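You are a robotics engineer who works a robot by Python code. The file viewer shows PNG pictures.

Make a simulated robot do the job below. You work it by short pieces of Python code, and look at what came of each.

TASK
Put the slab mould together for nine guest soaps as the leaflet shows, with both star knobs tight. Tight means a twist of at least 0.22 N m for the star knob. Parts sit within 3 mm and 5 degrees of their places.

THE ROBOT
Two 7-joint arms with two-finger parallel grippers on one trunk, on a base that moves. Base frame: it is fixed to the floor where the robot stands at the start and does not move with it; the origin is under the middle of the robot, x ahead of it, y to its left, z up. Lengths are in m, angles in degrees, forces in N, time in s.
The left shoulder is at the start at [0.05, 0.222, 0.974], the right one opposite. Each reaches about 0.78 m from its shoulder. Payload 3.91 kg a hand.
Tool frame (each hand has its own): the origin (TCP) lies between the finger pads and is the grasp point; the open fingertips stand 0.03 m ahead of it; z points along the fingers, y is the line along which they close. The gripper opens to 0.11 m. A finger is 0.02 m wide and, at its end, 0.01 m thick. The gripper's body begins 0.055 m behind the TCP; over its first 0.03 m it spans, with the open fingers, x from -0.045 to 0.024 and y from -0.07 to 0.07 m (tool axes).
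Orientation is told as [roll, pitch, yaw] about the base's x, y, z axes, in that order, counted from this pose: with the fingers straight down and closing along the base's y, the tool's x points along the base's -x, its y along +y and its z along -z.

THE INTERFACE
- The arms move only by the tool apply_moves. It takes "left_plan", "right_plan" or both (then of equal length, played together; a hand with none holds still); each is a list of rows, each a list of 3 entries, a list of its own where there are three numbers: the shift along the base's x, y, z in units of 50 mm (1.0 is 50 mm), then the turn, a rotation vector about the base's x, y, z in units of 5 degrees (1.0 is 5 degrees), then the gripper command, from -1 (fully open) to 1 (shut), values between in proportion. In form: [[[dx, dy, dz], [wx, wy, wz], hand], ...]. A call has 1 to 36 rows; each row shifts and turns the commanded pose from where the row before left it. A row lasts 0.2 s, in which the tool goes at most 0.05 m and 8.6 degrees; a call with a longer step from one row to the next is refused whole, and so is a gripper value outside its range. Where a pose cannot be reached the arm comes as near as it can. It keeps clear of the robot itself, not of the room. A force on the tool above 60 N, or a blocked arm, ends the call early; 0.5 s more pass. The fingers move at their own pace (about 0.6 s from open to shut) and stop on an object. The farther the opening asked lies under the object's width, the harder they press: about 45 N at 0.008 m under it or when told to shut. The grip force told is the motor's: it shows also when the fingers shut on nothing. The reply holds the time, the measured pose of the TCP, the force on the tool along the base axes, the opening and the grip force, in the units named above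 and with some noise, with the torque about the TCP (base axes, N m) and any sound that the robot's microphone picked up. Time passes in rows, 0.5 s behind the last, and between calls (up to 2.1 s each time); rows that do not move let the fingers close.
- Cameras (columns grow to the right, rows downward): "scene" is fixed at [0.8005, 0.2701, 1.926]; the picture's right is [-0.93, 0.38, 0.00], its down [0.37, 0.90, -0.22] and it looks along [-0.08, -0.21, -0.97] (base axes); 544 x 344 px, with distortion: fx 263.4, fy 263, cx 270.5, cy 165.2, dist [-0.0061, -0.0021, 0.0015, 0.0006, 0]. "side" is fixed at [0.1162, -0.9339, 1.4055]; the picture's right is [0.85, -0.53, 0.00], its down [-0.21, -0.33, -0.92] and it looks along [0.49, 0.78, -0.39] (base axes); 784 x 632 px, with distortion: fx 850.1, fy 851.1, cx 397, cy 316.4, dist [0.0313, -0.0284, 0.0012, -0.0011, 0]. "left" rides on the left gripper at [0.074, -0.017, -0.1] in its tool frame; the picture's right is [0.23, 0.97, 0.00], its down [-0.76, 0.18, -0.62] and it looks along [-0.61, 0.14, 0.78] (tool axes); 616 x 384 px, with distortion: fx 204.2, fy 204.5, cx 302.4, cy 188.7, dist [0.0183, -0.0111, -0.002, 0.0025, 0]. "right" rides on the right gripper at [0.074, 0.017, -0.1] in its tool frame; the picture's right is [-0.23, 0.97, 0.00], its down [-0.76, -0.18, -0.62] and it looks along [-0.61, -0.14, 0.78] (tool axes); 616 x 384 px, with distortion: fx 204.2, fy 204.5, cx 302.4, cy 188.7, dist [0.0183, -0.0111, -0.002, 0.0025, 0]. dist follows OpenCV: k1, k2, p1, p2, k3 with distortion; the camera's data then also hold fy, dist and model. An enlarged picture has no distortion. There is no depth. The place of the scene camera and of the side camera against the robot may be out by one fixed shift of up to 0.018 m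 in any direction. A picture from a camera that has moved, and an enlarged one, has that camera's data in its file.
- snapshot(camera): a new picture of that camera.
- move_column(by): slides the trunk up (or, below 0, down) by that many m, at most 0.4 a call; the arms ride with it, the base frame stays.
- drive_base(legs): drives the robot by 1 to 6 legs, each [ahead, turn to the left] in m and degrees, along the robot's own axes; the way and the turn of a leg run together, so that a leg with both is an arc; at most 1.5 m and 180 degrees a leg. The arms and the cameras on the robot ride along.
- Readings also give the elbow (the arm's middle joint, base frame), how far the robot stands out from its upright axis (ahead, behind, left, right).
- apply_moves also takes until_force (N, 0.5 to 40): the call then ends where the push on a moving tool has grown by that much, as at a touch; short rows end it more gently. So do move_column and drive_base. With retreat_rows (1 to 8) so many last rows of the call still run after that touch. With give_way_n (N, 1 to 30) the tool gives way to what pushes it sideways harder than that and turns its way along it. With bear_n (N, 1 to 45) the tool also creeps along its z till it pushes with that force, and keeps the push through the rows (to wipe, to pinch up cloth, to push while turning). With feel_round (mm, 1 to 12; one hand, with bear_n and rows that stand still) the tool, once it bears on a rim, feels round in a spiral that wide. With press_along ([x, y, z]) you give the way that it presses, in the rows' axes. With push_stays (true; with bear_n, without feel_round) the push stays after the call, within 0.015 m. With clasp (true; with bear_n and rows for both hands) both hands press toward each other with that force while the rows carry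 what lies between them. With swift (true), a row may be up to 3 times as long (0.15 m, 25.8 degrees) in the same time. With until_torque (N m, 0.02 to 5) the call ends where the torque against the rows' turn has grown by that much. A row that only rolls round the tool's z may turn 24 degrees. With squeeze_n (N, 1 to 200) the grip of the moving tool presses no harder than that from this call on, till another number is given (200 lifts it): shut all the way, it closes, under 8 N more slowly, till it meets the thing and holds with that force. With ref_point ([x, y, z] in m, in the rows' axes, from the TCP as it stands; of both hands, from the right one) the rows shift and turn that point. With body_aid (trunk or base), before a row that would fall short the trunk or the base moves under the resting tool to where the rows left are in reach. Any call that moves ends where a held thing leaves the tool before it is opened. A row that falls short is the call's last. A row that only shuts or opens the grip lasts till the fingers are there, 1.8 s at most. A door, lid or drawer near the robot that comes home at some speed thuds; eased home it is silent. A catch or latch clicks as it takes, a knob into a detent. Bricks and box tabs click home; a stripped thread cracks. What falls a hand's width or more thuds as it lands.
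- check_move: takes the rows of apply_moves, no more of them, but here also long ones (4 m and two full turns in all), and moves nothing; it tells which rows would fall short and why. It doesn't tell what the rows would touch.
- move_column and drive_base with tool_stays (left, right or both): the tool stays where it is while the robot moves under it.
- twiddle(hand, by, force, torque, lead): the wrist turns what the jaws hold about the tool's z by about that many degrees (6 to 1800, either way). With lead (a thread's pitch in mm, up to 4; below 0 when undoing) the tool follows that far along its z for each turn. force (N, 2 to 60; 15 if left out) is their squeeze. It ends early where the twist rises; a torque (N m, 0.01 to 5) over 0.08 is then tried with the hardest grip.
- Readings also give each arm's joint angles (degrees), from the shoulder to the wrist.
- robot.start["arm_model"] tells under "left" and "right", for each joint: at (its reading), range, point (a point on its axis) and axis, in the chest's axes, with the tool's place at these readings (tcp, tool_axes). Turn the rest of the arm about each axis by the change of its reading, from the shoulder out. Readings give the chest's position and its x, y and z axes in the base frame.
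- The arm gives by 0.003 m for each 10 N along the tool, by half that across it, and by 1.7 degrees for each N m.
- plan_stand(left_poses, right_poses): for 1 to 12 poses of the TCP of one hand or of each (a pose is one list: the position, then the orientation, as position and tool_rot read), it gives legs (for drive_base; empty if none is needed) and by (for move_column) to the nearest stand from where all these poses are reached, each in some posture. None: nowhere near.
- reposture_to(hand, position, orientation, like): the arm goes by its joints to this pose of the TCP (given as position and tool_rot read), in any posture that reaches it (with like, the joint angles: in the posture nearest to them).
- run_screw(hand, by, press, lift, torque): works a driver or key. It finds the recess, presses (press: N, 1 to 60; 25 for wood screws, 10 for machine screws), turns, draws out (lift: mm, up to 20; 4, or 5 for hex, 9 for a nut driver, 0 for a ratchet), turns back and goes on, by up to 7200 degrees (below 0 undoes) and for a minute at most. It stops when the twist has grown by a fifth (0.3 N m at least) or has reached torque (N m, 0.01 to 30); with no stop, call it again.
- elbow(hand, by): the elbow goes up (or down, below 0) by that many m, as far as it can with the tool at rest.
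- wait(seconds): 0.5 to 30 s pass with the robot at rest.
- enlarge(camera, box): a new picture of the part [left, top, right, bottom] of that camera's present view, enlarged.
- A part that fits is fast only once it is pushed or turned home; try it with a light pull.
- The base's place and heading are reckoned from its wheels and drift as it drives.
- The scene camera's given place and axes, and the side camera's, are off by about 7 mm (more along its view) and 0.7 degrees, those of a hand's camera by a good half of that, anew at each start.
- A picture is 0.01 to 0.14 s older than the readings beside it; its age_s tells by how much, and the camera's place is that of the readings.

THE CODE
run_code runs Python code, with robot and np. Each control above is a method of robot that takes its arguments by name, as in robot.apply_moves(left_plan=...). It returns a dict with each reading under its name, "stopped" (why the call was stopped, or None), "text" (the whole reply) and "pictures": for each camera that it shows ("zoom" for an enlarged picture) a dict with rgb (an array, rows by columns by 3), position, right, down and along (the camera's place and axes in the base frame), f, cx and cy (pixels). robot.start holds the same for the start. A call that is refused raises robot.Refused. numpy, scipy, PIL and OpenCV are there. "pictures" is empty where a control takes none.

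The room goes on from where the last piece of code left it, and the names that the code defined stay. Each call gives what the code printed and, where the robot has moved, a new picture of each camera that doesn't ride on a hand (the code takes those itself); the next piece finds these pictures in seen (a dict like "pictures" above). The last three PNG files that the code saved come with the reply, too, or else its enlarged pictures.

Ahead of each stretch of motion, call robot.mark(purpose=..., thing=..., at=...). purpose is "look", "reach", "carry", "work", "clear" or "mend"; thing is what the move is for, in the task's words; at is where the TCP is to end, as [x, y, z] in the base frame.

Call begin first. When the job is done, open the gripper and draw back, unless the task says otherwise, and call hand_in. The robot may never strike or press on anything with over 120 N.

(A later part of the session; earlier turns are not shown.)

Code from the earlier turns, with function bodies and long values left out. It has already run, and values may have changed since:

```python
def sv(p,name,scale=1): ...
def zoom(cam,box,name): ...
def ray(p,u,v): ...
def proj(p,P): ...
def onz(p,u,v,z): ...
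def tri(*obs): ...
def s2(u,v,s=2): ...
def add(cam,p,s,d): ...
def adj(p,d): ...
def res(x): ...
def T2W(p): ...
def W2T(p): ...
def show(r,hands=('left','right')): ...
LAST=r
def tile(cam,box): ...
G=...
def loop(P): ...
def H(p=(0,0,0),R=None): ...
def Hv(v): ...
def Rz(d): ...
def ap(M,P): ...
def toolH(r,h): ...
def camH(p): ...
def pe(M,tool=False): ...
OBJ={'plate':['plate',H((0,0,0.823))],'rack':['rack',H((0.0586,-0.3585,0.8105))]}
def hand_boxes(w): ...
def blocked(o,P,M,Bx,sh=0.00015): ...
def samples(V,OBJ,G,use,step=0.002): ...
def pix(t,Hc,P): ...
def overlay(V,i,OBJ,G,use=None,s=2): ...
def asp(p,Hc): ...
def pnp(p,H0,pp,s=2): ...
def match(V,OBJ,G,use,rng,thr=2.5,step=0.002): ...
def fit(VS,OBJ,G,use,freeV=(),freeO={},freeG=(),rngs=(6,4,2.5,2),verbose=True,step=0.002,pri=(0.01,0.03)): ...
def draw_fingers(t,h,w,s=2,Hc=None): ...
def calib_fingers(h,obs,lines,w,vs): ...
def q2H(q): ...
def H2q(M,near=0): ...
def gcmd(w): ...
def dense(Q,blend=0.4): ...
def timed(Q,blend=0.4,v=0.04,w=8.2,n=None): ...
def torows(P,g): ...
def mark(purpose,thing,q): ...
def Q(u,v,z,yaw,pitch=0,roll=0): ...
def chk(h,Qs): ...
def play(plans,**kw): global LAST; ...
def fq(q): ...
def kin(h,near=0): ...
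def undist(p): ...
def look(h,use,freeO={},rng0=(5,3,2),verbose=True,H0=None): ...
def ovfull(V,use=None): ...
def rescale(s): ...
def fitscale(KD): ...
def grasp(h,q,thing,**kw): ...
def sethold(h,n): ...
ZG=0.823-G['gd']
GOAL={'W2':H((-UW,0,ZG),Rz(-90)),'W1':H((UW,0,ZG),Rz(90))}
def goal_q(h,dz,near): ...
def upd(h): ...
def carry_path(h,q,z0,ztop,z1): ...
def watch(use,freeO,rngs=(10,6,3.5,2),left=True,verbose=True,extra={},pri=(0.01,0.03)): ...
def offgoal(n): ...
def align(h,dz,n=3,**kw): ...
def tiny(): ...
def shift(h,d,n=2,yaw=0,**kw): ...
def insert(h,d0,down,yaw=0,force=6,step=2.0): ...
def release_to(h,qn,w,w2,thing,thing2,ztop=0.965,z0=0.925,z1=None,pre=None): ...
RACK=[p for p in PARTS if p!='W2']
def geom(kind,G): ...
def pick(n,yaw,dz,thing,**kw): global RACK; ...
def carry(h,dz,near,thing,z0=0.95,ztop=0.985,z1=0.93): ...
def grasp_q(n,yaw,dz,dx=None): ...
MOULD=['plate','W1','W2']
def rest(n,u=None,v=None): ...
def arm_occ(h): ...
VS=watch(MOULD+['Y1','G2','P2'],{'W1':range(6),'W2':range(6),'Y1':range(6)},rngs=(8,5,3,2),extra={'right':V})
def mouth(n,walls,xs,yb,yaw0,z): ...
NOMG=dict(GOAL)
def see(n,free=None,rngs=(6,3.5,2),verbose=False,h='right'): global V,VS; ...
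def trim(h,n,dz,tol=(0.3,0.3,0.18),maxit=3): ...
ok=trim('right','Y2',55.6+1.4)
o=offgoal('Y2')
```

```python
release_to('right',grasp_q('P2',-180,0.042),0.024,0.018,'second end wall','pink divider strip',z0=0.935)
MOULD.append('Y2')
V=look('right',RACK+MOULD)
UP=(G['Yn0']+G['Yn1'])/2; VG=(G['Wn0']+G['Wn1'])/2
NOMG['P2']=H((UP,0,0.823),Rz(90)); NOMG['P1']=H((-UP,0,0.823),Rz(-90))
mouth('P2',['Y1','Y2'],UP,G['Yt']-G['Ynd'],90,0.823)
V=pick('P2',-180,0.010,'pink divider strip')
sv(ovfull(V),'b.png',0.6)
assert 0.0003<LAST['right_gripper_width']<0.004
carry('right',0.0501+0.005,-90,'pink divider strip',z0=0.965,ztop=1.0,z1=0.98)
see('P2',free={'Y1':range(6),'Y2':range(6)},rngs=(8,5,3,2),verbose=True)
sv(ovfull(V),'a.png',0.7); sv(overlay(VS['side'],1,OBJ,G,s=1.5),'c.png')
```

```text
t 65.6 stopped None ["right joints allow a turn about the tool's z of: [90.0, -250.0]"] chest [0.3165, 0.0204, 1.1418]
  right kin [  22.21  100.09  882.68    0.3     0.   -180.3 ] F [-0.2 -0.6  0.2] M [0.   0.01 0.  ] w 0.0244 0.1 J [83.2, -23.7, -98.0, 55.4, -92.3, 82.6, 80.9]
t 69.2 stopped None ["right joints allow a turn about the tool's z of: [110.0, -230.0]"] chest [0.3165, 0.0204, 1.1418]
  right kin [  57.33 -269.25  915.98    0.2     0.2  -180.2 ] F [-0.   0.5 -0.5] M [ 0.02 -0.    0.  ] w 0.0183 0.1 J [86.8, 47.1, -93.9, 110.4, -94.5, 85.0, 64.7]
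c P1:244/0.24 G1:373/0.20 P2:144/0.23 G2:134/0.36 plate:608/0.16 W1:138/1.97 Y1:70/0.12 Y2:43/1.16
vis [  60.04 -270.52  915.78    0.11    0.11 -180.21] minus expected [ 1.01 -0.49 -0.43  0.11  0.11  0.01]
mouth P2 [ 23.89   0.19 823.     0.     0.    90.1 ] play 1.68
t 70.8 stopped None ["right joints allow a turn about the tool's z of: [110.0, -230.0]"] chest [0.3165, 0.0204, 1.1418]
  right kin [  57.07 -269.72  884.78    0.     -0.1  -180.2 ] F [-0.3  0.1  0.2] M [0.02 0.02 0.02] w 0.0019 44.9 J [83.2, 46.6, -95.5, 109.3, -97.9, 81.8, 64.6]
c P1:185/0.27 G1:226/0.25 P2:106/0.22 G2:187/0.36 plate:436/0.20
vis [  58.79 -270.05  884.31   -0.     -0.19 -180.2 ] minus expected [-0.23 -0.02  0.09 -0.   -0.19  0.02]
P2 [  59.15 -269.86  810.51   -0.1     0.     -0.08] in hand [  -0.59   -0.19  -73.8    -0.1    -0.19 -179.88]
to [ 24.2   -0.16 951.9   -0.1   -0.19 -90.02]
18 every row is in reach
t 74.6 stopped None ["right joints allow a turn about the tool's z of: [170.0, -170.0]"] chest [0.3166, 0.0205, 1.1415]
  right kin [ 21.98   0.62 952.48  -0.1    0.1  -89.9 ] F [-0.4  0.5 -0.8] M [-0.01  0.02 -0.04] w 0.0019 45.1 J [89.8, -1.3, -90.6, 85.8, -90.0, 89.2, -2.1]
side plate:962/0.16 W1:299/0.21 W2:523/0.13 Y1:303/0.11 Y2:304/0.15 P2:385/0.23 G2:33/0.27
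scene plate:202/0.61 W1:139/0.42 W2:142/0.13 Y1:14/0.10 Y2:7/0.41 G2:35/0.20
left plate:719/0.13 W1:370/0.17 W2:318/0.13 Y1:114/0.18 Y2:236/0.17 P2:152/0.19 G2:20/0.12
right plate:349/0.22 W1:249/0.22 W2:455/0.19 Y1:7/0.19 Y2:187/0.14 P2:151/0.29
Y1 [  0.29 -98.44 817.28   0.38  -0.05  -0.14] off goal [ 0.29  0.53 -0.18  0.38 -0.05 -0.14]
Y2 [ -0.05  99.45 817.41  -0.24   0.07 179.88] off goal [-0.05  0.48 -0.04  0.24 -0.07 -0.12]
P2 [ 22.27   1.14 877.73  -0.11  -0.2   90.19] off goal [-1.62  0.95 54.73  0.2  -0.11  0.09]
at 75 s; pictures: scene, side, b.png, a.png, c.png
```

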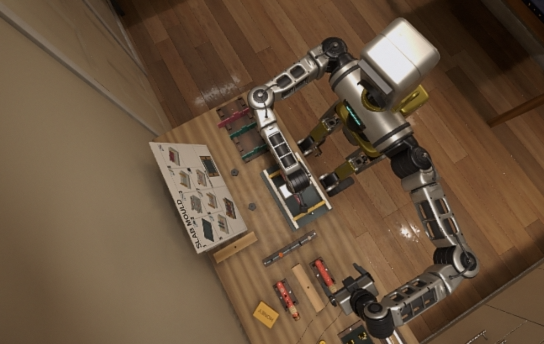

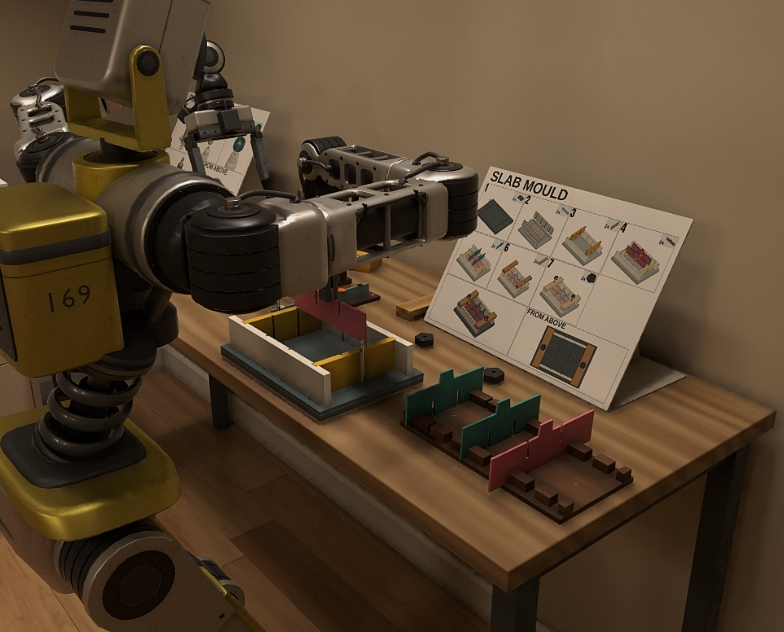

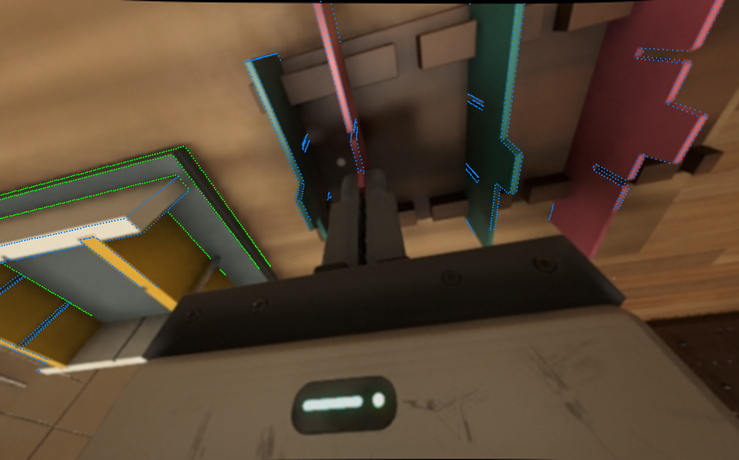

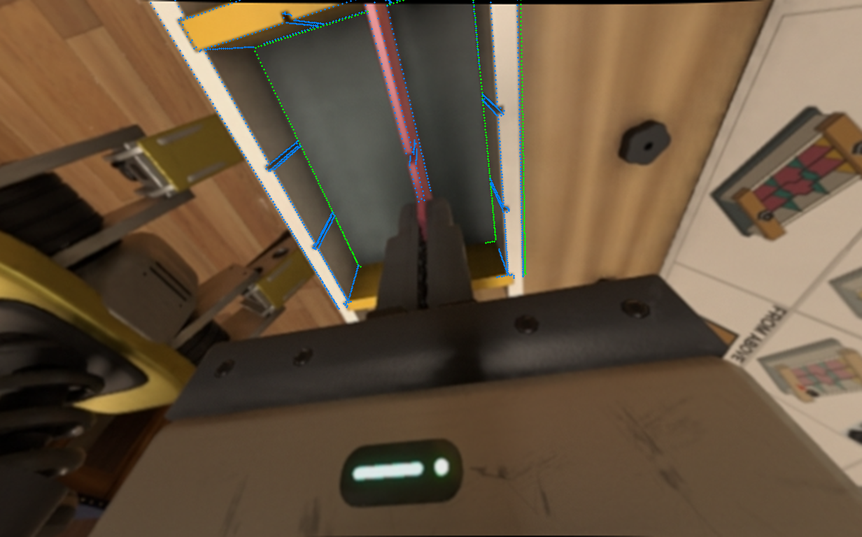

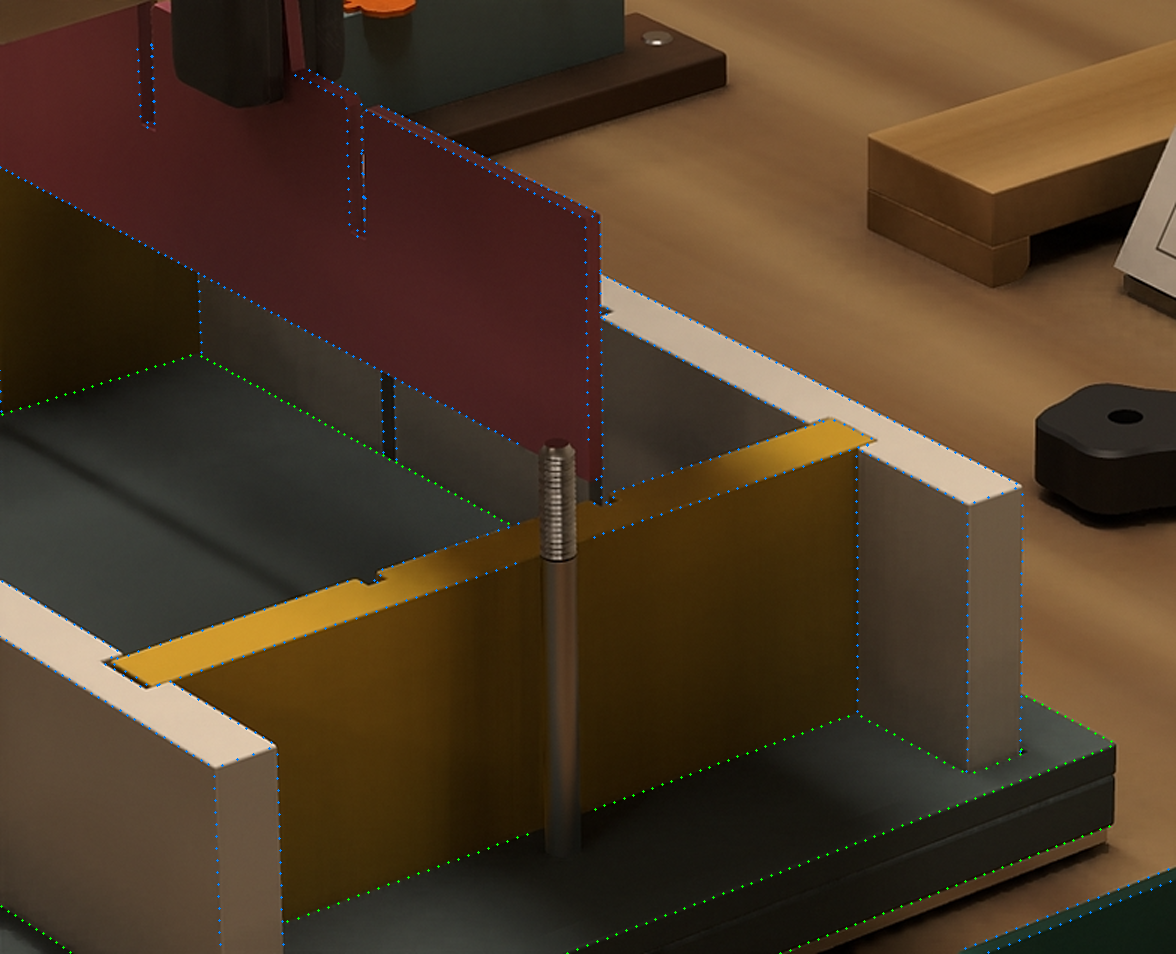

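```python
def trim(h,n,dz,tol=(0.33,0.33,0.18),maxit=3,free=None):
    prev=np.zeros(2)
    for i in range(maxit+1):
        o=offgoal(n)
        if abs(o[0])<=tol[0] and abs(o[1])<=tol[1] and abs(o[5])<=tol[2] and o[2]<dz+2: return True
        if i==maxit: return False
        d=-o[:2].copy()
        for j in(0,1):
            if i and abs(d[j])<=tol[j]*0.7: d[j]=0
            elif d[j]*prev[j]<0: d[j]*=0.6
        shift(h,[d[0],d[1],min(-0.1,dz-o[2])],yaw=-o[5]*0.8 if abs(o[5])>tol[2]*0.8 else 0,n=2); prev=np.where(d!=0,d,prev); see(n,free=free,h=h)
see('P2',free={k:range(6) for k in('W1','W2','Y1','Y2')},rngs=(4,2.5,2))
mouth('P2',['Y1','Y2'],UP,G['Yt']-G['Ynd'],90,0.823)
ok=trim('right','P2',50.1+1.8,tol=(0.3,0.4,0.15)); print(ok)
if ok:
    o=offgoal('P2'); insert('right',[0,0,-1],o[2]-1+0.4,force=4,step=4)
    see('P2',rngs=(8,5,3,2))
sv(VS['side']['tiles'][1],'a.png')
```

```text
W1 [ 76.59   0.13 817.44  -0.17  -0.01  89.92] off goal [ 0.1   0.13 -0.02  0.01 -0.17 -0.08]
W2 [-77.1    0.35 817.45  -0.19   0.01 -89.95] off goal [-0.61  0.35 -0.01  0.01  0.19  0.05]
Y1 [  0.23 -98.59 817.36   0.36  -0.03  -0.1 ] off goal [ 0.23  0.38 -0.1   0.36 -0.03 -0.1 ]
Y2 [ -0.17  99.24 817.41  -0.1    0.01 179.97] off goal [-0.17  0.26 -0.05  0.1  -0.01 -0.03]
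P2 [ 22.52   1.5  877.53   0.03  -0.19  90.15] off goal [-1.37  1.31 54.53  0.19  0.03  0.05]
mouth P2 [ 24.     0.07 823.     0.     0.    90.11] play 1.31
t 75.5 stopped None ["right joints allow a turn about the tool's z of: [170.0, -170.0]"] chest [0.3165, 0.0204, 1.1415]
  right kin [ 24.11  -1.58 949.28  -0.2    0.   -89.9 ] F [ 0.7  0.7 -1. ] M [-0.02 -0.04  0.06] w 0.0019 44.6 J [89.6, -1.1, -90.9, 85.7, -90.2, 89.0, -2.4]
P2 [ 24.06   0.2  875.09   0.06  -0.17  90.08] off goal [ 0.06  0.13 52.09  0.17  0.06 -0.04]
True
t 78.6 stopped None ["right joints allow a turn about the tool's z of: [190.0, -160.0]"] chest [0.3164, 0.0204, 1.1415]
  right kin [ 24.26  -1.2  897.88  -0.1    0.1  -89.9 ] F [0.4 1.  1.3] M [-0.14 -0.01  0.03] w 0.0019 44.7 J [84.8, -1.7, -95.3, 84.2, -94.5, 84.4, -2.8]
P2 [ 24.34  -0.02 823.79  -0.02  -0.12  90.01] off goal [ 0.34 -0.09  0.79  0.12 -0.02 -0.1 ]
at 79 s; pictures: scene, side, a.png
```

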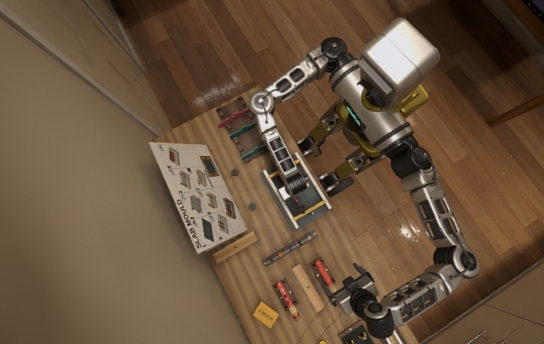

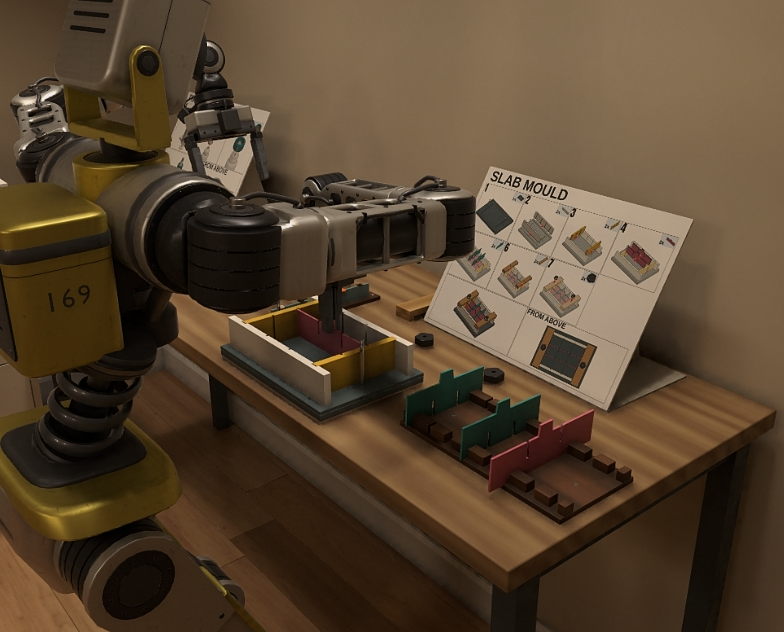

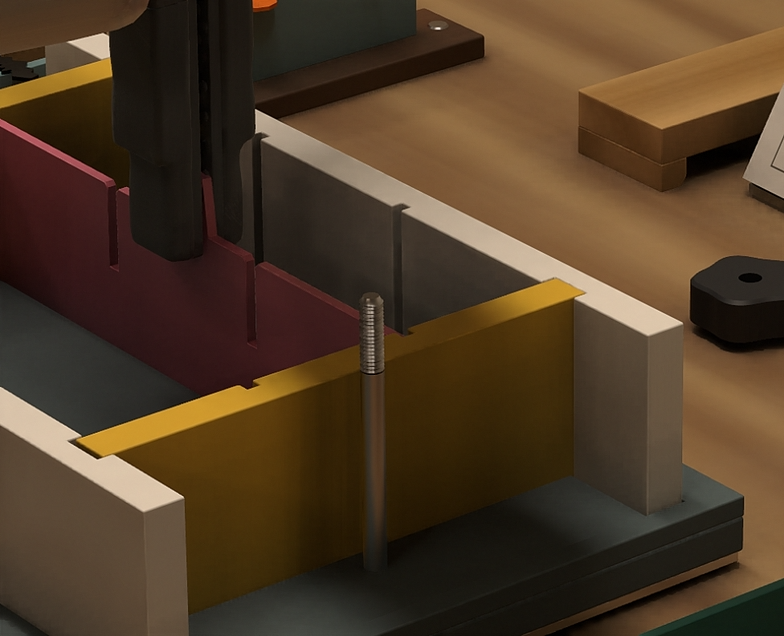

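```python
release_to('right',grasp_q('P1',0,0.042),0.018,0.018,'pink divider strip','second pink divider strip',z0=0.945,ztop=0.975)
MOULD.append('P2')
V=look('right',RACK+['plate'])
mouth('P1',['Y1','Y2'],UP,G['Yt']-G['Ynd'],-90,0.823)
V=pick('P1',0,0.010,'second pink divider strip')
assert 0.0003<LAST['right_gripper_width']<0.004
carry('right',0.0501+0.005,-90,'second pink divider strip',z0=0.965,ztop=1.0,z1=0.98)
see('P1',free={k:range(6) for k in MOULD[1:]},rngs=(8,5,3,2),verbose=True)
sv(overlay(VS['side'],2,OBJ,G,s=1.3),'c.png')
```

```text
t 79.1 stopped None ["right joints allow a turn about the tool's z of: [190.0, -160.0]"] chest [0.3165, 0.0204, 1.1414]
  right kin [ 24.39  -0.21 896.28  -0.1    0.   -89.9 ] F [-0.2  0.1 -0.2] M [ 0.    0.01 -0.02] w 0.0177 0.0 J [84.7, -1.8, -95.4, 84.1, -94.6, 84.3, -2.8]
t 83.0 stopped None ["right joints allow a turn about the tool's z of: [310.0, -30.0]"] chest [0.3165, 0.0204, 1.1417]
  right kin [  57.58 -418.93  915.18    0.     -0.1    -0.  ] F [ 0.2 -0.   0.1] M [0.   0.   0.02] w 0.0177 0.1 J [83.0, 68.9, -89.4, 107.8, -94.3, 85.1, -140.0]
c P1:182/0.15 G1:386/0.20 G2:223/0.15 plate:3/0.20
vis [  57.68 -417.94  915.02   -0.19   -0.09   -0.04] minus expected [-0.86  0.21 -1.23 -0.19 -0.09  0.18]
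mouth P1 [-23.97   0.13 823.     0.     0.   -89.89] play 1.26
t 84.6 stopped None ["right joints allow a turn about the tool's z of: [310.0, -30.0]"] chest [0.3165, 0.0204, 1.1413]
  right kin [  58.61 -417.96  884.68    0.      0.     -0.4 ] F [-0.8  0.4  0.4] M [0.03 0.05 0.03] w 0.0022 44.9 J [81.8, 67.8, -93.6, 106.3, -96.2, 80.1, -139.7]
c P1:119/0.18 G1:259/0.21 G2:131/0.17
vis [  59.29 -417.82  884.62   -0.19   -0.06   -0.36] minus expected [ 0.74  0.34  0.38 -0.19 -0.06 -0.14]
P1 [  58.26 -418.22  810.54   -0.03    0.     -0.19] in hand [ -1.1   -0.16 -74.09   0.16   0.06   0.17]
to [-23.6   -0.89 952.19  -0.16  -0.06 -90.06]
19 every row is in reach
t 88.7 stopped None ["right joints allow a turn about the tool's z of: [160.0, -180.0]"] chest [0.3165, 0.0204, 1.1423]
  right kin [-24.7   -1.34 952.68  -0.2   -0.1  -90.1 ] F [ 0.5 -0.6 -0.3] M [ 0.01  0.02 -0.02] w 0.0022 45.0 J [92.6, -1.0, -93.3, 95.5, -87.5, 86.6, 7.3]
side plate:785/0.17 W1:591/0.14 W2:528/0.13 Y1:298/0.13 Y2:166/0.16 P2:219/0.11 P1:494/0.21 G2:33/0.27
scene plate:183/0.56 W1:327/0.65 W2:28/0.19 Y1:71/0.09 Y2:36/0.32 P2:118/0.42 G2:35/0.27
left plate:665/0.09 W1:390/0.08 W2:323/0.09 Y1:108/0.16 Y2:236/0.07 P2:153/0.05 P1:233/0.08 G2:22/0.12
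right plate:158/0.23 W1:484/0.20 W2:311/0.22 Y1:52/0.16 Y2:11/1.85 P2:299/0.15 P1:160/0.18
W1 [ 76.94  -0.   817.49  -0.17   0.01  90.  ] off goal [ 0.44 -0.    0.03 -0.01 -0.17 -0.  ]
W2 [-77.23   0.07 817.48  -0.28   0.   -89.97] off goal [-0.74  0.07  0.03  0.    0.28  0.03]
Y1 [  0.79 -98.38 817.44   0.64  -0.06  -0.14] off goal [ 0.79  0.59 -0.02  0.64 -0.06 -0.14]
Y2 [  0.38  98.66 817.4    0.43  -0.03 179.95] off goal [ 0.38 -0.31 -0.06 -0.43  0.03 -0.05]
P2 [ 24.46   0.1  823.51  -0.1    0.04  90.04] off goal [ 0.46  0.03  0.51 -0.04 -0.1  -0.07]
P1 [-24.29  -0.74 878.46  -0.03  -0.15 -89.94] off goal [-0.31 -0.87 55.46 -0.15  0.03 -0.06]
at 89 s; pictures: scene, side, c.png
```

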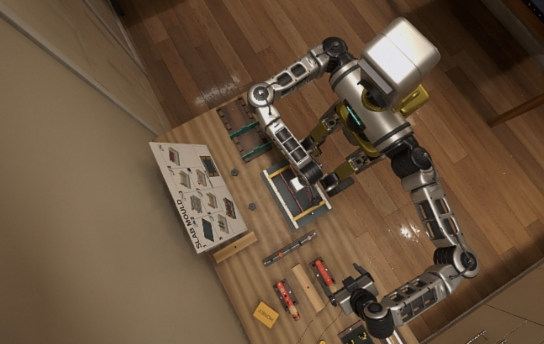

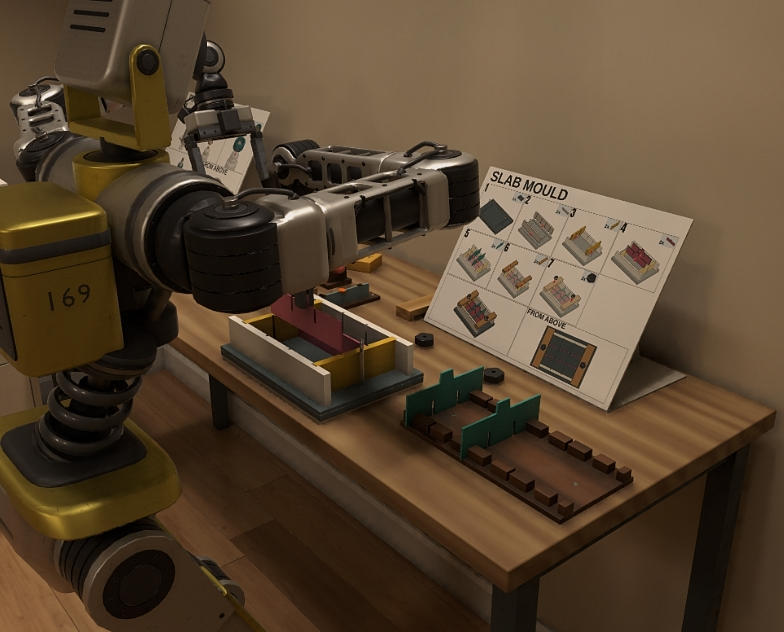

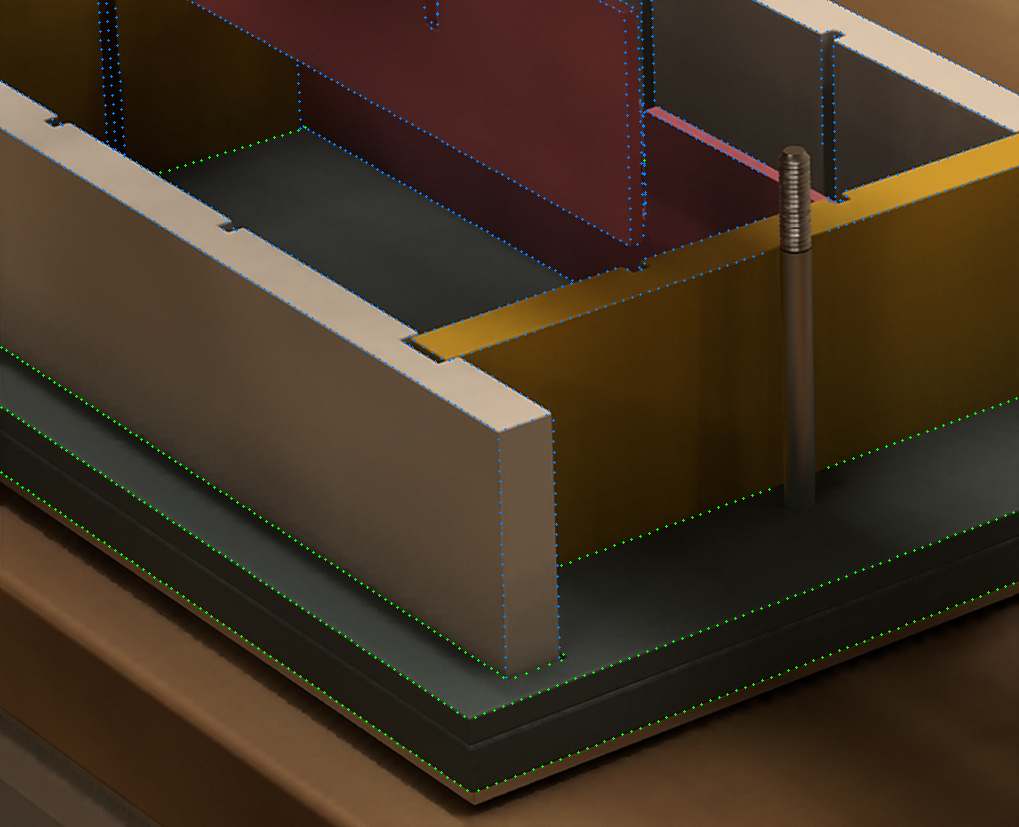

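```python
see('P1',free={k:range(6) for k in('Y1','Y2')},rngs=(3,2))
mouth('P1',['Y1','Y2'],UP,G['Yt']-G['Ynd'],-90,0.823)
ok=trim('right','P1',50.1+1.8,tol=(0.3,0.4,0.15)); print(ok)
if ok:
    o=offgoal('P1'); insert('right',[0,0,-1],o[2]-1+0.2,force=4,step=4)
    see('P1',rngs=(8,5,3,2))
sv(VS['side']['tiles'][1],'a.png',0.8)
```

```text
Y1 [  0.79 -98.38 817.44   0.64  -0.06  -0.14] off goal [ 0.79  0.59 -0.02  0.64 -0.06 -0.14]
Y2 [  0.37  98.65 817.4    0.43  -0.03 179.95] off goal [ 0.37 -0.32 -0.06 -0.43  0.03 -0.05]
P1 [-24.29  -0.74 878.46  -0.04  -0.15 -89.94] off goal [-0.31 -0.87 55.46 -0.15  0.04 -0.05]
mouth P1 [-23.42   0.07 823.     0.     0.   -89.9 ] play 1.24
t 89.6 stopped None ["right joints allow a turn about the tool's z of: [160.0, -170.0]"] chest [0.3165, 0.0204, 1.1423]
  right kin [-22.51  -0.02 949.88  -0.1   -0.1  -90.  ] F [ 0.3 -0.7 -0.6] M [-0.   -0.01 -0.01] w 0.0022 44.9 J [92.3, -1.2, -93.6, 95.1, -87.9, 86.2, 7.0]
P1 [-23.02   0.39 874.72   0.03  -0.13 -89.9 ] off goal [ 0.4   0.32 51.72 -0.13 -0.03 -0.  ]
t 90.2 stopped None ["right joints allow a turn about the tool's z of: [160.0, -170.0]"] chest [0.3165, 0.0204, 1.1423]
  right kin [-22.17  -1.28 948.58  -0.2   -0.1  -90.1 ] F [ 0.2  0.1 -0.9] M [ 0.02 -0.01  0.01] w 0.0022 45.0 J [92.2, -1.4, -93.6, 94.8, -87.9, 86.3, 6.9]
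P1 [-22.4    1.03 874.5   -0.01  -0.14 -89.93] off goal [ 1.02  0.96 51.5  -0.14  0.01 -0.02]
t 90.9 stopped None ["right joints allow a turn about the tool's z of: [160.0, -170.0]"] chest [0.3165, 0.0204, 1.1423]
  right kin [-23.37  -1.92 948.28  -0.1   -0.1  -90.1 ] F [-0.8  0.8  0.3] M [-0.   -0.02  0.  ] w 0.0022 44.9 J [92.2, -1.1, -93.7, 95.2, -88.0, 86.2, 7.1]
P1 [-23.36   0.02 874.16   0.01  -0.14 -89.94] off goal [ 0.06 -0.05 51.16 -0.14 -0.01 -0.04]
True
t 94.2 stopped None ["right joints allow a turn about the tool's z of: [160.0, -170.0]"] chest [0.3169, 0.0211, 1.1421]
  right kin [-24.73  -1.54 898.18  -0.2   -0.   -90.1 ] F [1.  0.7 2.9] M [-0.01 -0.04  0.02] w 0.0022 45.6 J [87.4, -1.5, -98.7, 94.4, -93.2, 81.6, 7.2]
P1 [-23.71  -0.59 823.53   0.01   0.01 -89.94] off goal [-0.29 -0.66  0.53  0.01 -0.01 -0.03]
at 94 s; pictures: scene, side, a.png
```

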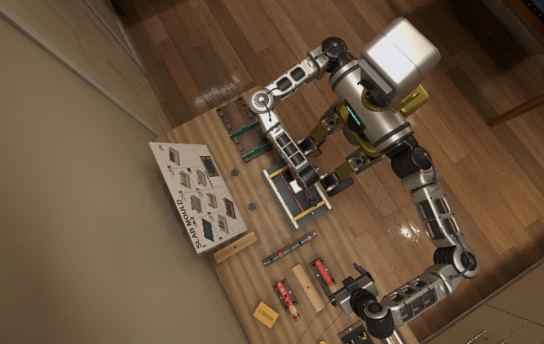

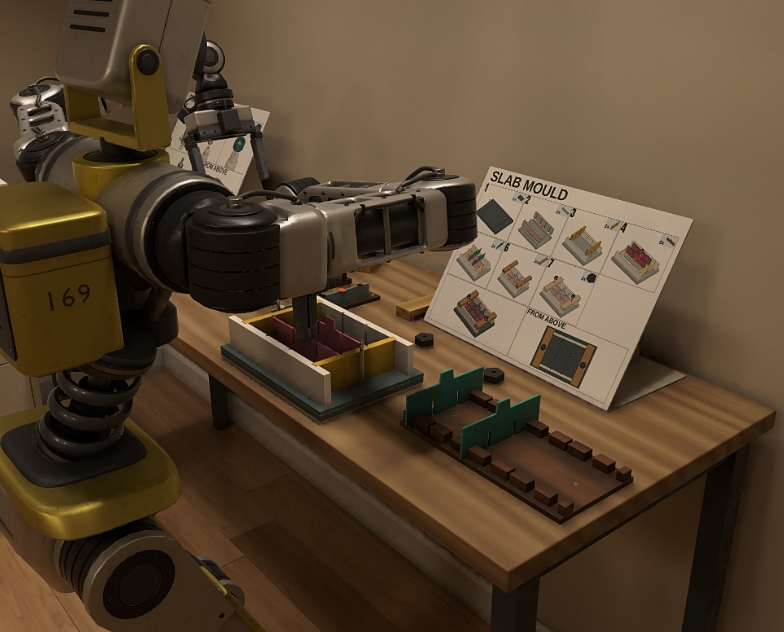

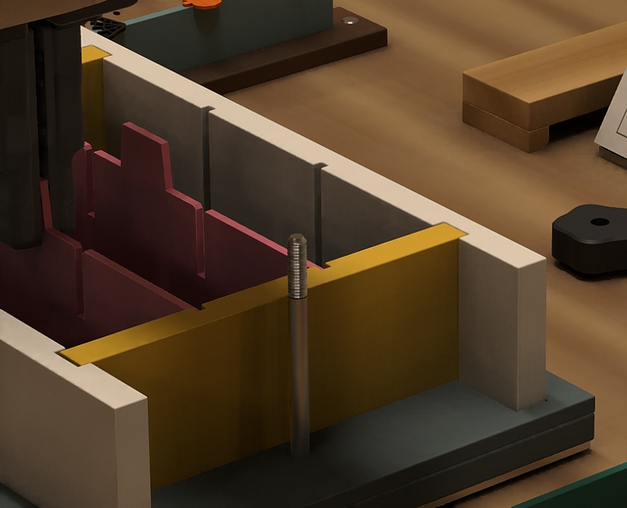

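```python
ZD=0.8235
release_to('right',grasp_q('G1',0,0.042),0.018,0.018,'second pink divider strip','green divider strip',z0=0.945,ztop=0.975,pre=[0.1,0.65,1.0])
MOULD.append('P1')
V=look('right',RACK+['plate'])
NOMG['G1']=H((0,VG,ZD)); NOMG['G2']=H((0,-VG,ZD))
for k in('P1','P2'): NOMG[k][2,3]=ZD; GOAL[k]=NOMG[k]
mouth('G1',['W2','W1'],VG,G['Wt']-G['Wnd'],0,ZD)
V=pick('G1',0,0.010,'green divider strip')
assert 0.0003<LAST['right_gripper_width']<0.004
carry('right',0.0496+0.005,0,'green divider strip',z0=0.97,ztop=1.005,z1=0.98)
see('G1',free={k:range(6) for k in MOULD[1:]},rngs=(8,5,3,2),verbose=True)
sv(overlay(VS['side'],2,OBJ,G,s=1.3),'c.png'); sv(ovfull(V),'a.png',0.8)
```

```text
t 95.0 stopped None ["right joints allow a turn about the tool's z of: [160.0, -170.0]"] chest [0.317, 0.021, 1.142]
  right kin [-24.17  -0.4  897.38  -0.3   -0.1  -90.1 ] F [ 0.7  0.1 -1.1] M [-0.02  0.    0.01] w 0.0182 0.0 J [87.4, -1.6, -98.7, 94.1, -93.0, 81.7, 7.0]
t 98.6 stopped None ["right joints allow a turn about the tool's z of: [300.0, -40.0]"] chest [0.317, 0.021, 1.1421]
  right kin [  59.47 -343.71  915.38   -0.1     0.     -0.3 ] F [-0.8 -0.1 -0.9] M [-0.01  0.03  0.03] w 0.0182 0.1 J [86.9, 58.7, -94.3, 110.6, -94.1, 84.2, -126.8]
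c G1:205/0.19 G2:243/0.25 plate:127/0.11
vis [  59.12 -343.61  914.97   -0.28   -0.13   -0.26] minus expected [ 0.35  0.45 -1.26 -0.28 -0.13 -0.03]
mouth G1 [ -0.11  31.45 823.5    0.     0.    -0.02] play 2.01
t 100.3 stopped None ["right joints allow a turn about the tool's z of: [300.0, -40.0]"] chest [0.317, 0.021, 1.1421]
  right kin [  57.71 -344.78  885.18    0.1     0.2    -0.3 ] F [-0.   0.6  0.2] M [ 0.01 -0.01  0.03] w 0.0018 44.9 J [83.3, 58.2, -95.6, 109.3, -96.9, 80.4, -127.1]
c G1:116/0.21 G2:197/0.25 plate:119/0.09
vis [  58.79 -344.02  885.19    0.08    0.01   -0.28] minus expected [ 0.03  0.04  0.96  0.08  0.01 -0.05]
G1 [  58.63 -344.38  810.52    0.01    0.     -0.34] in hand [ -0.15  -0.46 -74.66  -0.07  -0.01  -0.06]
to [  0.05  31.83 952.76   0.07   0.01   0.04]
18 every row is in reach
t 104.1 stopped None ["right joints allow a turn about the tool's z of: [260.0, -80.0]"] chest [0.3163, 0.0221, 1.1395]
  right kin [ -2.03  32.02 953.18   0.1    0.1    0.2 ] F [ 0.9  0.4 -0.5] M [ 0.01 -0.    0.01] w 0.0018 45.2 J [93.5, -7.3, -94.2, 84.0, -85.9, 85.6, -88.3]
side plate:754/0.16 W1:457/0.19 W2:510/0.13 Y1:305/0.09 Y2:21/0.29 P2:328/0.21 P1:440/0.29 G1:340/0.18 G2:33/0.27
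scene plate:199/0.51 W1:326/0.31 W2:50/0.28 Y1:66/0.14 Y2:16/0.45 P2:19/0.43 G1:53/0.17 G2:35/0.21
left plate:609/0.09 W1:338/0.21 W2:207/0.08 Y1:87/0.29 Y2:228/0.06 P2:105/0.06 P1:176/0.07 G1:205/0.18 G2:10/0.05
right plate:306/0.11 W1:276/0.15 W2:174/0.11 Y1:172/0.14 Y2:190/0.18 P2:262/0.14 P1:418/0.23 G1:150/0.27 G2:199/0.26
W1 [ 76.77  -0.34 817.65  -0.22   0.03  89.97] off goal [ 0.28 -0.34  0.19 -0.03 -0.22 -0.03]
W2 [-77.04   0.31 817.44  -0.15   0.01 -89.96] off goal [-0.54  0.31 -0.02  0.01  0.15  0.04]
Y1 [  0.29 -98.77 817.41   0.33  -0.    -0.1 ] off goal [ 0.29  0.2  -0.05  0.33 -0.   -0.1 ]
Y2 [ -0.36  98.54 817.34   0.55   0.04 180.  ] off goal [-0.36 -0.43 -0.12 -0.55 -0.04 -0.  ]
P2 [ 24.48   0.36 823.54  -0.2   -0.01  90.03] off goal [ 0.49  0.36  0.04  0.01 -0.2   0.03]
P1 [-23.34   0.33 823.46   0.05   0.07 -89.92] off goal [ 0.65  0.33 -0.04  0.07 -0.05  0.08]
G1 [ -3.    31.46 877.33   0.12  -0.07   0.13] off goal [-2.89  0.01 53.83  0.12 -0.07  0.15]
at 104 s; pictures: scene, side, c.png, a.png
```

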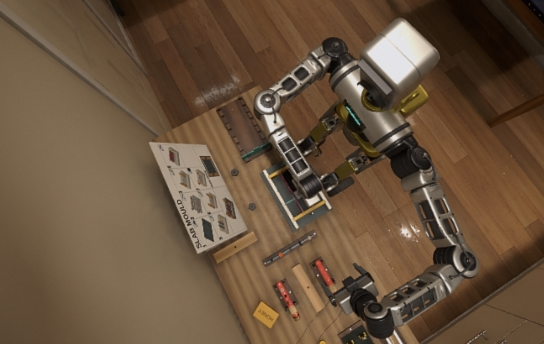

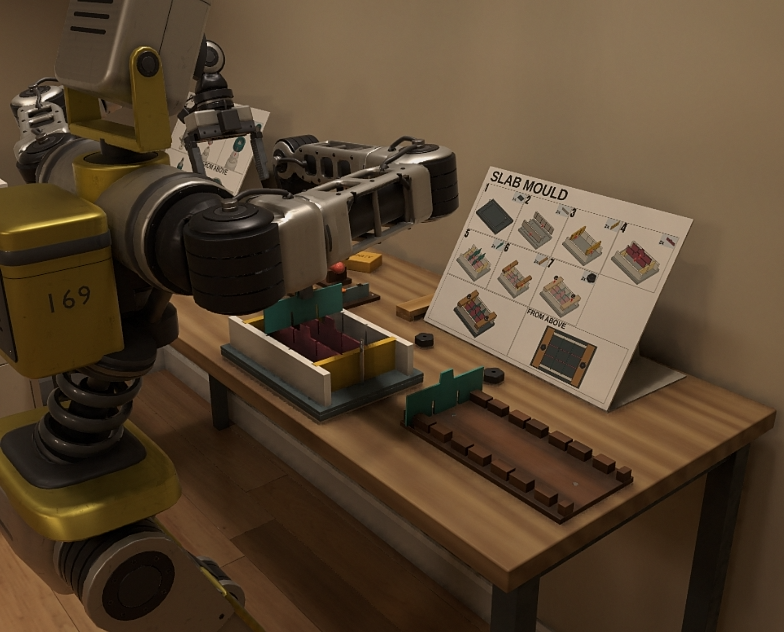

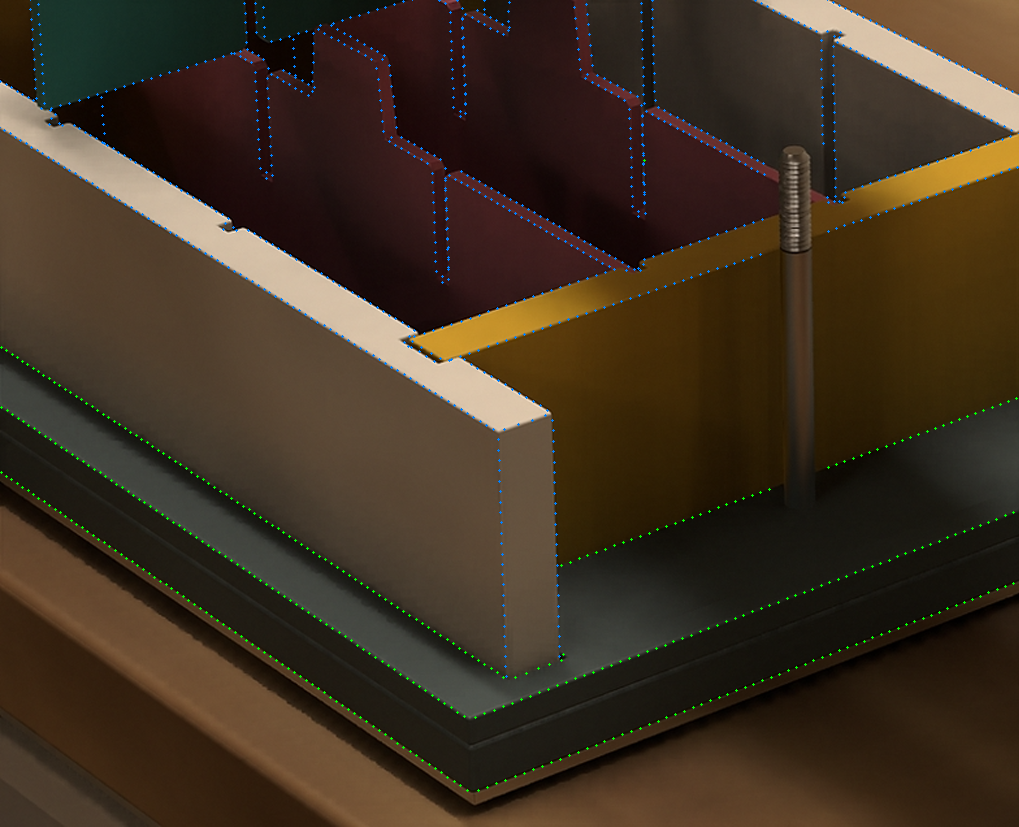

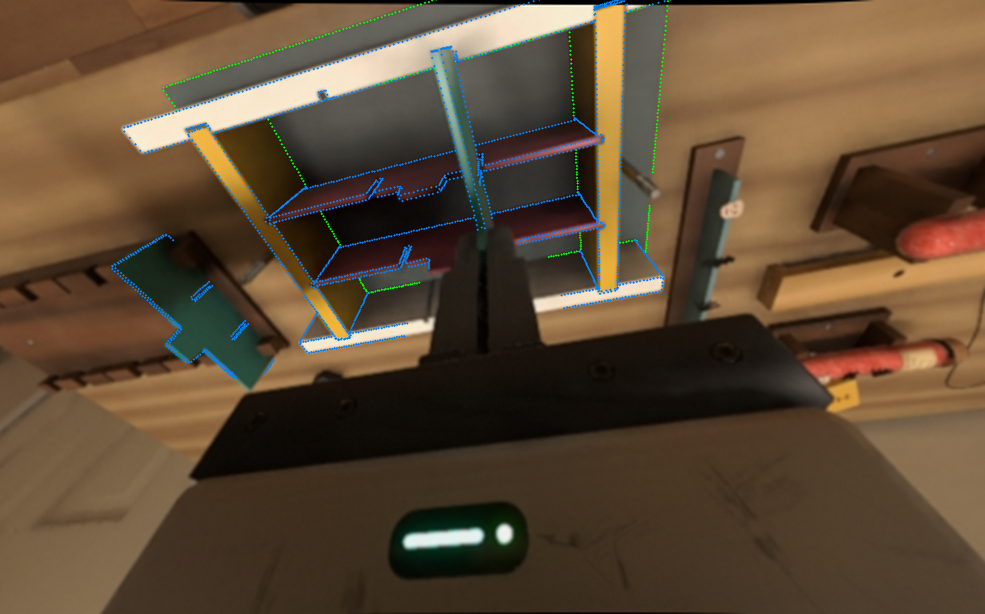

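```python
def green_goal(n):
    mouth(n,['W2','W1'],VG,G['Wt']-G['Wnd'],0,ZD)
    c=np.mean([ap(OBJ[p][1],[0,0,0.024]) for p in('P1','P2')],0); c[1]+=NOMG[n][1,3]
    GOAL[n][0,3]+=0.5*(c[0]-GOAL[n][0,3]); GOAL[n][1,3]+=0.25*(c[1]-GOAL[n][1,3]); print('slots',c*1000,'goal',pe(GOAL[n])); return c
def green_in(n):
    c=green_goal(n)
    ok=trim('right',n,49.6+1.8,tol=(0.45,0.3,0.2)); print(ok)
    if ok:
        o=offgoal(n); r=insert('right',[0,0,-1],o[2]-1+0.6,force=4,step=4)
        see(n,rngs=(8,5,3,2))
green_in('G1')
sv(VS['side']['tiles'][1],'a.png',0.8)
```

```text
mouth G1 [ -0.17  31.41 823.5    0.     0.    -0.24] play 1.74
slots [  0.5172  31.7396 847.4972] goal [  0.17  31.49 823.5    0.     0.    -0.24]
t 105.0 stopped None ["right joints allow a turn about the tool's z of: [260.0, -80.0]"] chest [0.3163, 0.0221, 1.1395]
  right kin [  1.96  31.69 949.48   0.     0.2   -0.5 ] F [ 0.2  0.2 -0.1] M [-0.02  0.03  0.  ] w 0.0018 45.1 J [93.2, -7.4, -94.4, 83.0, -86.1, 85.5, -88.8]
G1 [  1.47  31.57 874.97   0.09  -0.03  -0.38] off goal [ 1.29  0.08 51.47  0.09 -0.03 -0.14]
t 105.5 stopped None ["right joints allow a turn about the tool's z of: [260.0, -80.0]"] chest [0.3163, 0.0221, 1.1395]
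  right kin [  2.3   32.65 950.68   0.1    0.2   -0.5 ] F [ 0.3 -0.  -1.3] M [-0.   -0.01  0.02] w 0.0018 45.1 J [93.3, -7.4, -94.3, 83.1, -86.0, 85.5, -88.6]
G1 [  0.84  31.79 875.95   0.14  -0.03  -0.38] off goal [ 0.66  0.3  52.45  0.14 -0.03 -0.14]
t 106.0 stopped None ["right joints allow a turn about the tool's z of: [260.0, -80.0]"] chest [0.3163, 0.0221, 1.1395]
  right kin [  0.4   31.29 950.78   0.1    0.1   -0.3 ] F [-0.5 -0.6  0.4] M [-0.02 -0.02  0.  ] w 0.0018 45.1 J [93.3, -7.2, -94.4, 83.4, -86.1, 85.4, -88.5]
G1 [  0.12  31.03 875.     0.11  -0.06  -0.34] off goal [-0.05 -0.47 51.5   0.11 -0.06 -0.11]
False
at 106 s; pictures: scene, side, a.png
```

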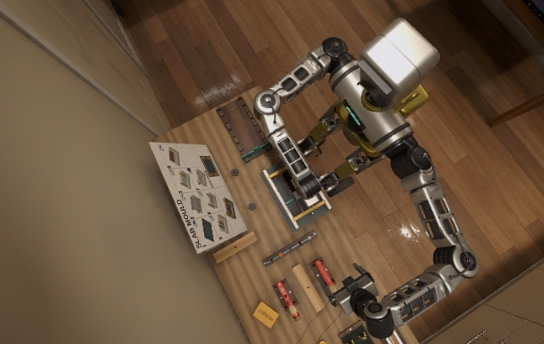

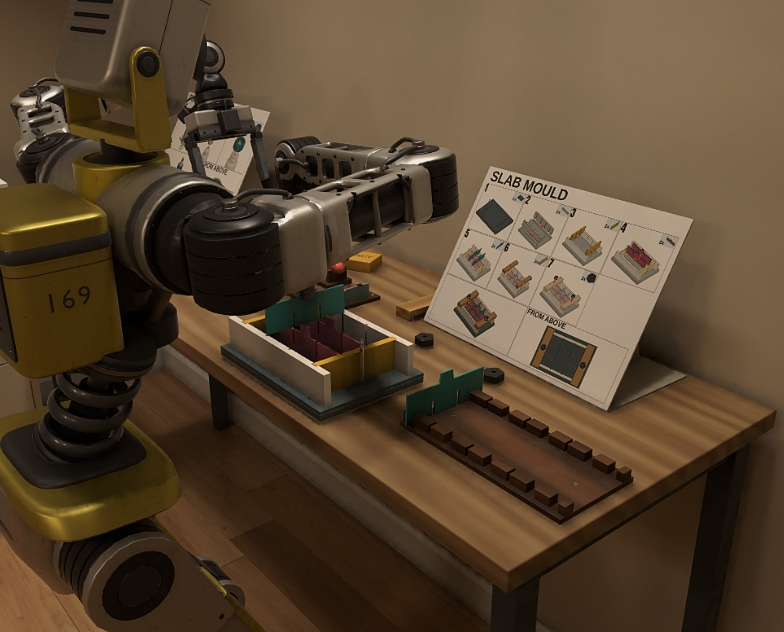

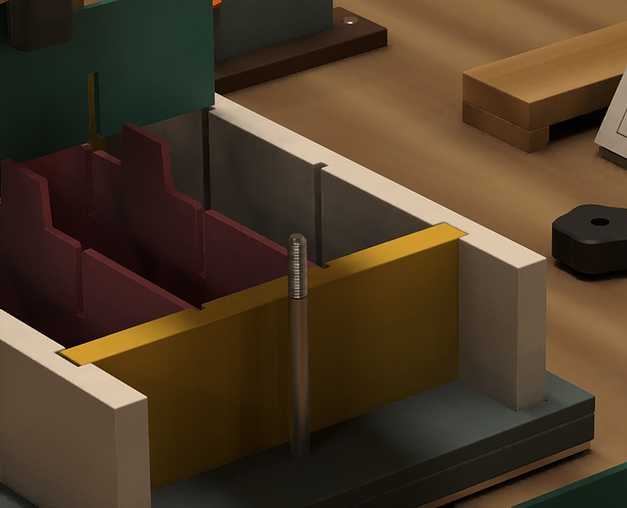

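```python
o=offgoal('G1'); r=insert('right',[0,0.3,-0.6],o[2]-0.6+0.5,force=4,step=4)
see('G1',rngs=(8,5,3,2))
sv(VS['side']['tiles'][1],'a.png',0.8)
```

```text
t 109.7 stopped stopped in row 14 (right hand): the force on the tool changed by as much as was asked; the commanded pose now lies on the row's line, as far along as the tool got ["right joints allow a turn about the tool's z of: [260.0, -80.0]", "stopped in row 14 (right hand): the force on the tool changed by as much as was asked; the commanded pose now lies on the row's line, as far along as the tool got"] chest [0.3163, 0.0221, 1.1395]
  right kin [  1.14  30.79 898.08   0.1    0.1   -0.3 ] F [-0.1  0.9 -0.9] M [0.01 0.01 0.01] w 0.0018 45.5 J [88.3, -7.9, -99.1, 82.2, -90.3, 80.8, -88.6]
G1 [  0.35  31.32 823.48   0.01  -0.02  -0.31] off goal [ 0.18 -0.18 -0.02  0.01 -0.02 -0.07]
at 110 s; pictures: scene, side, a.png
```

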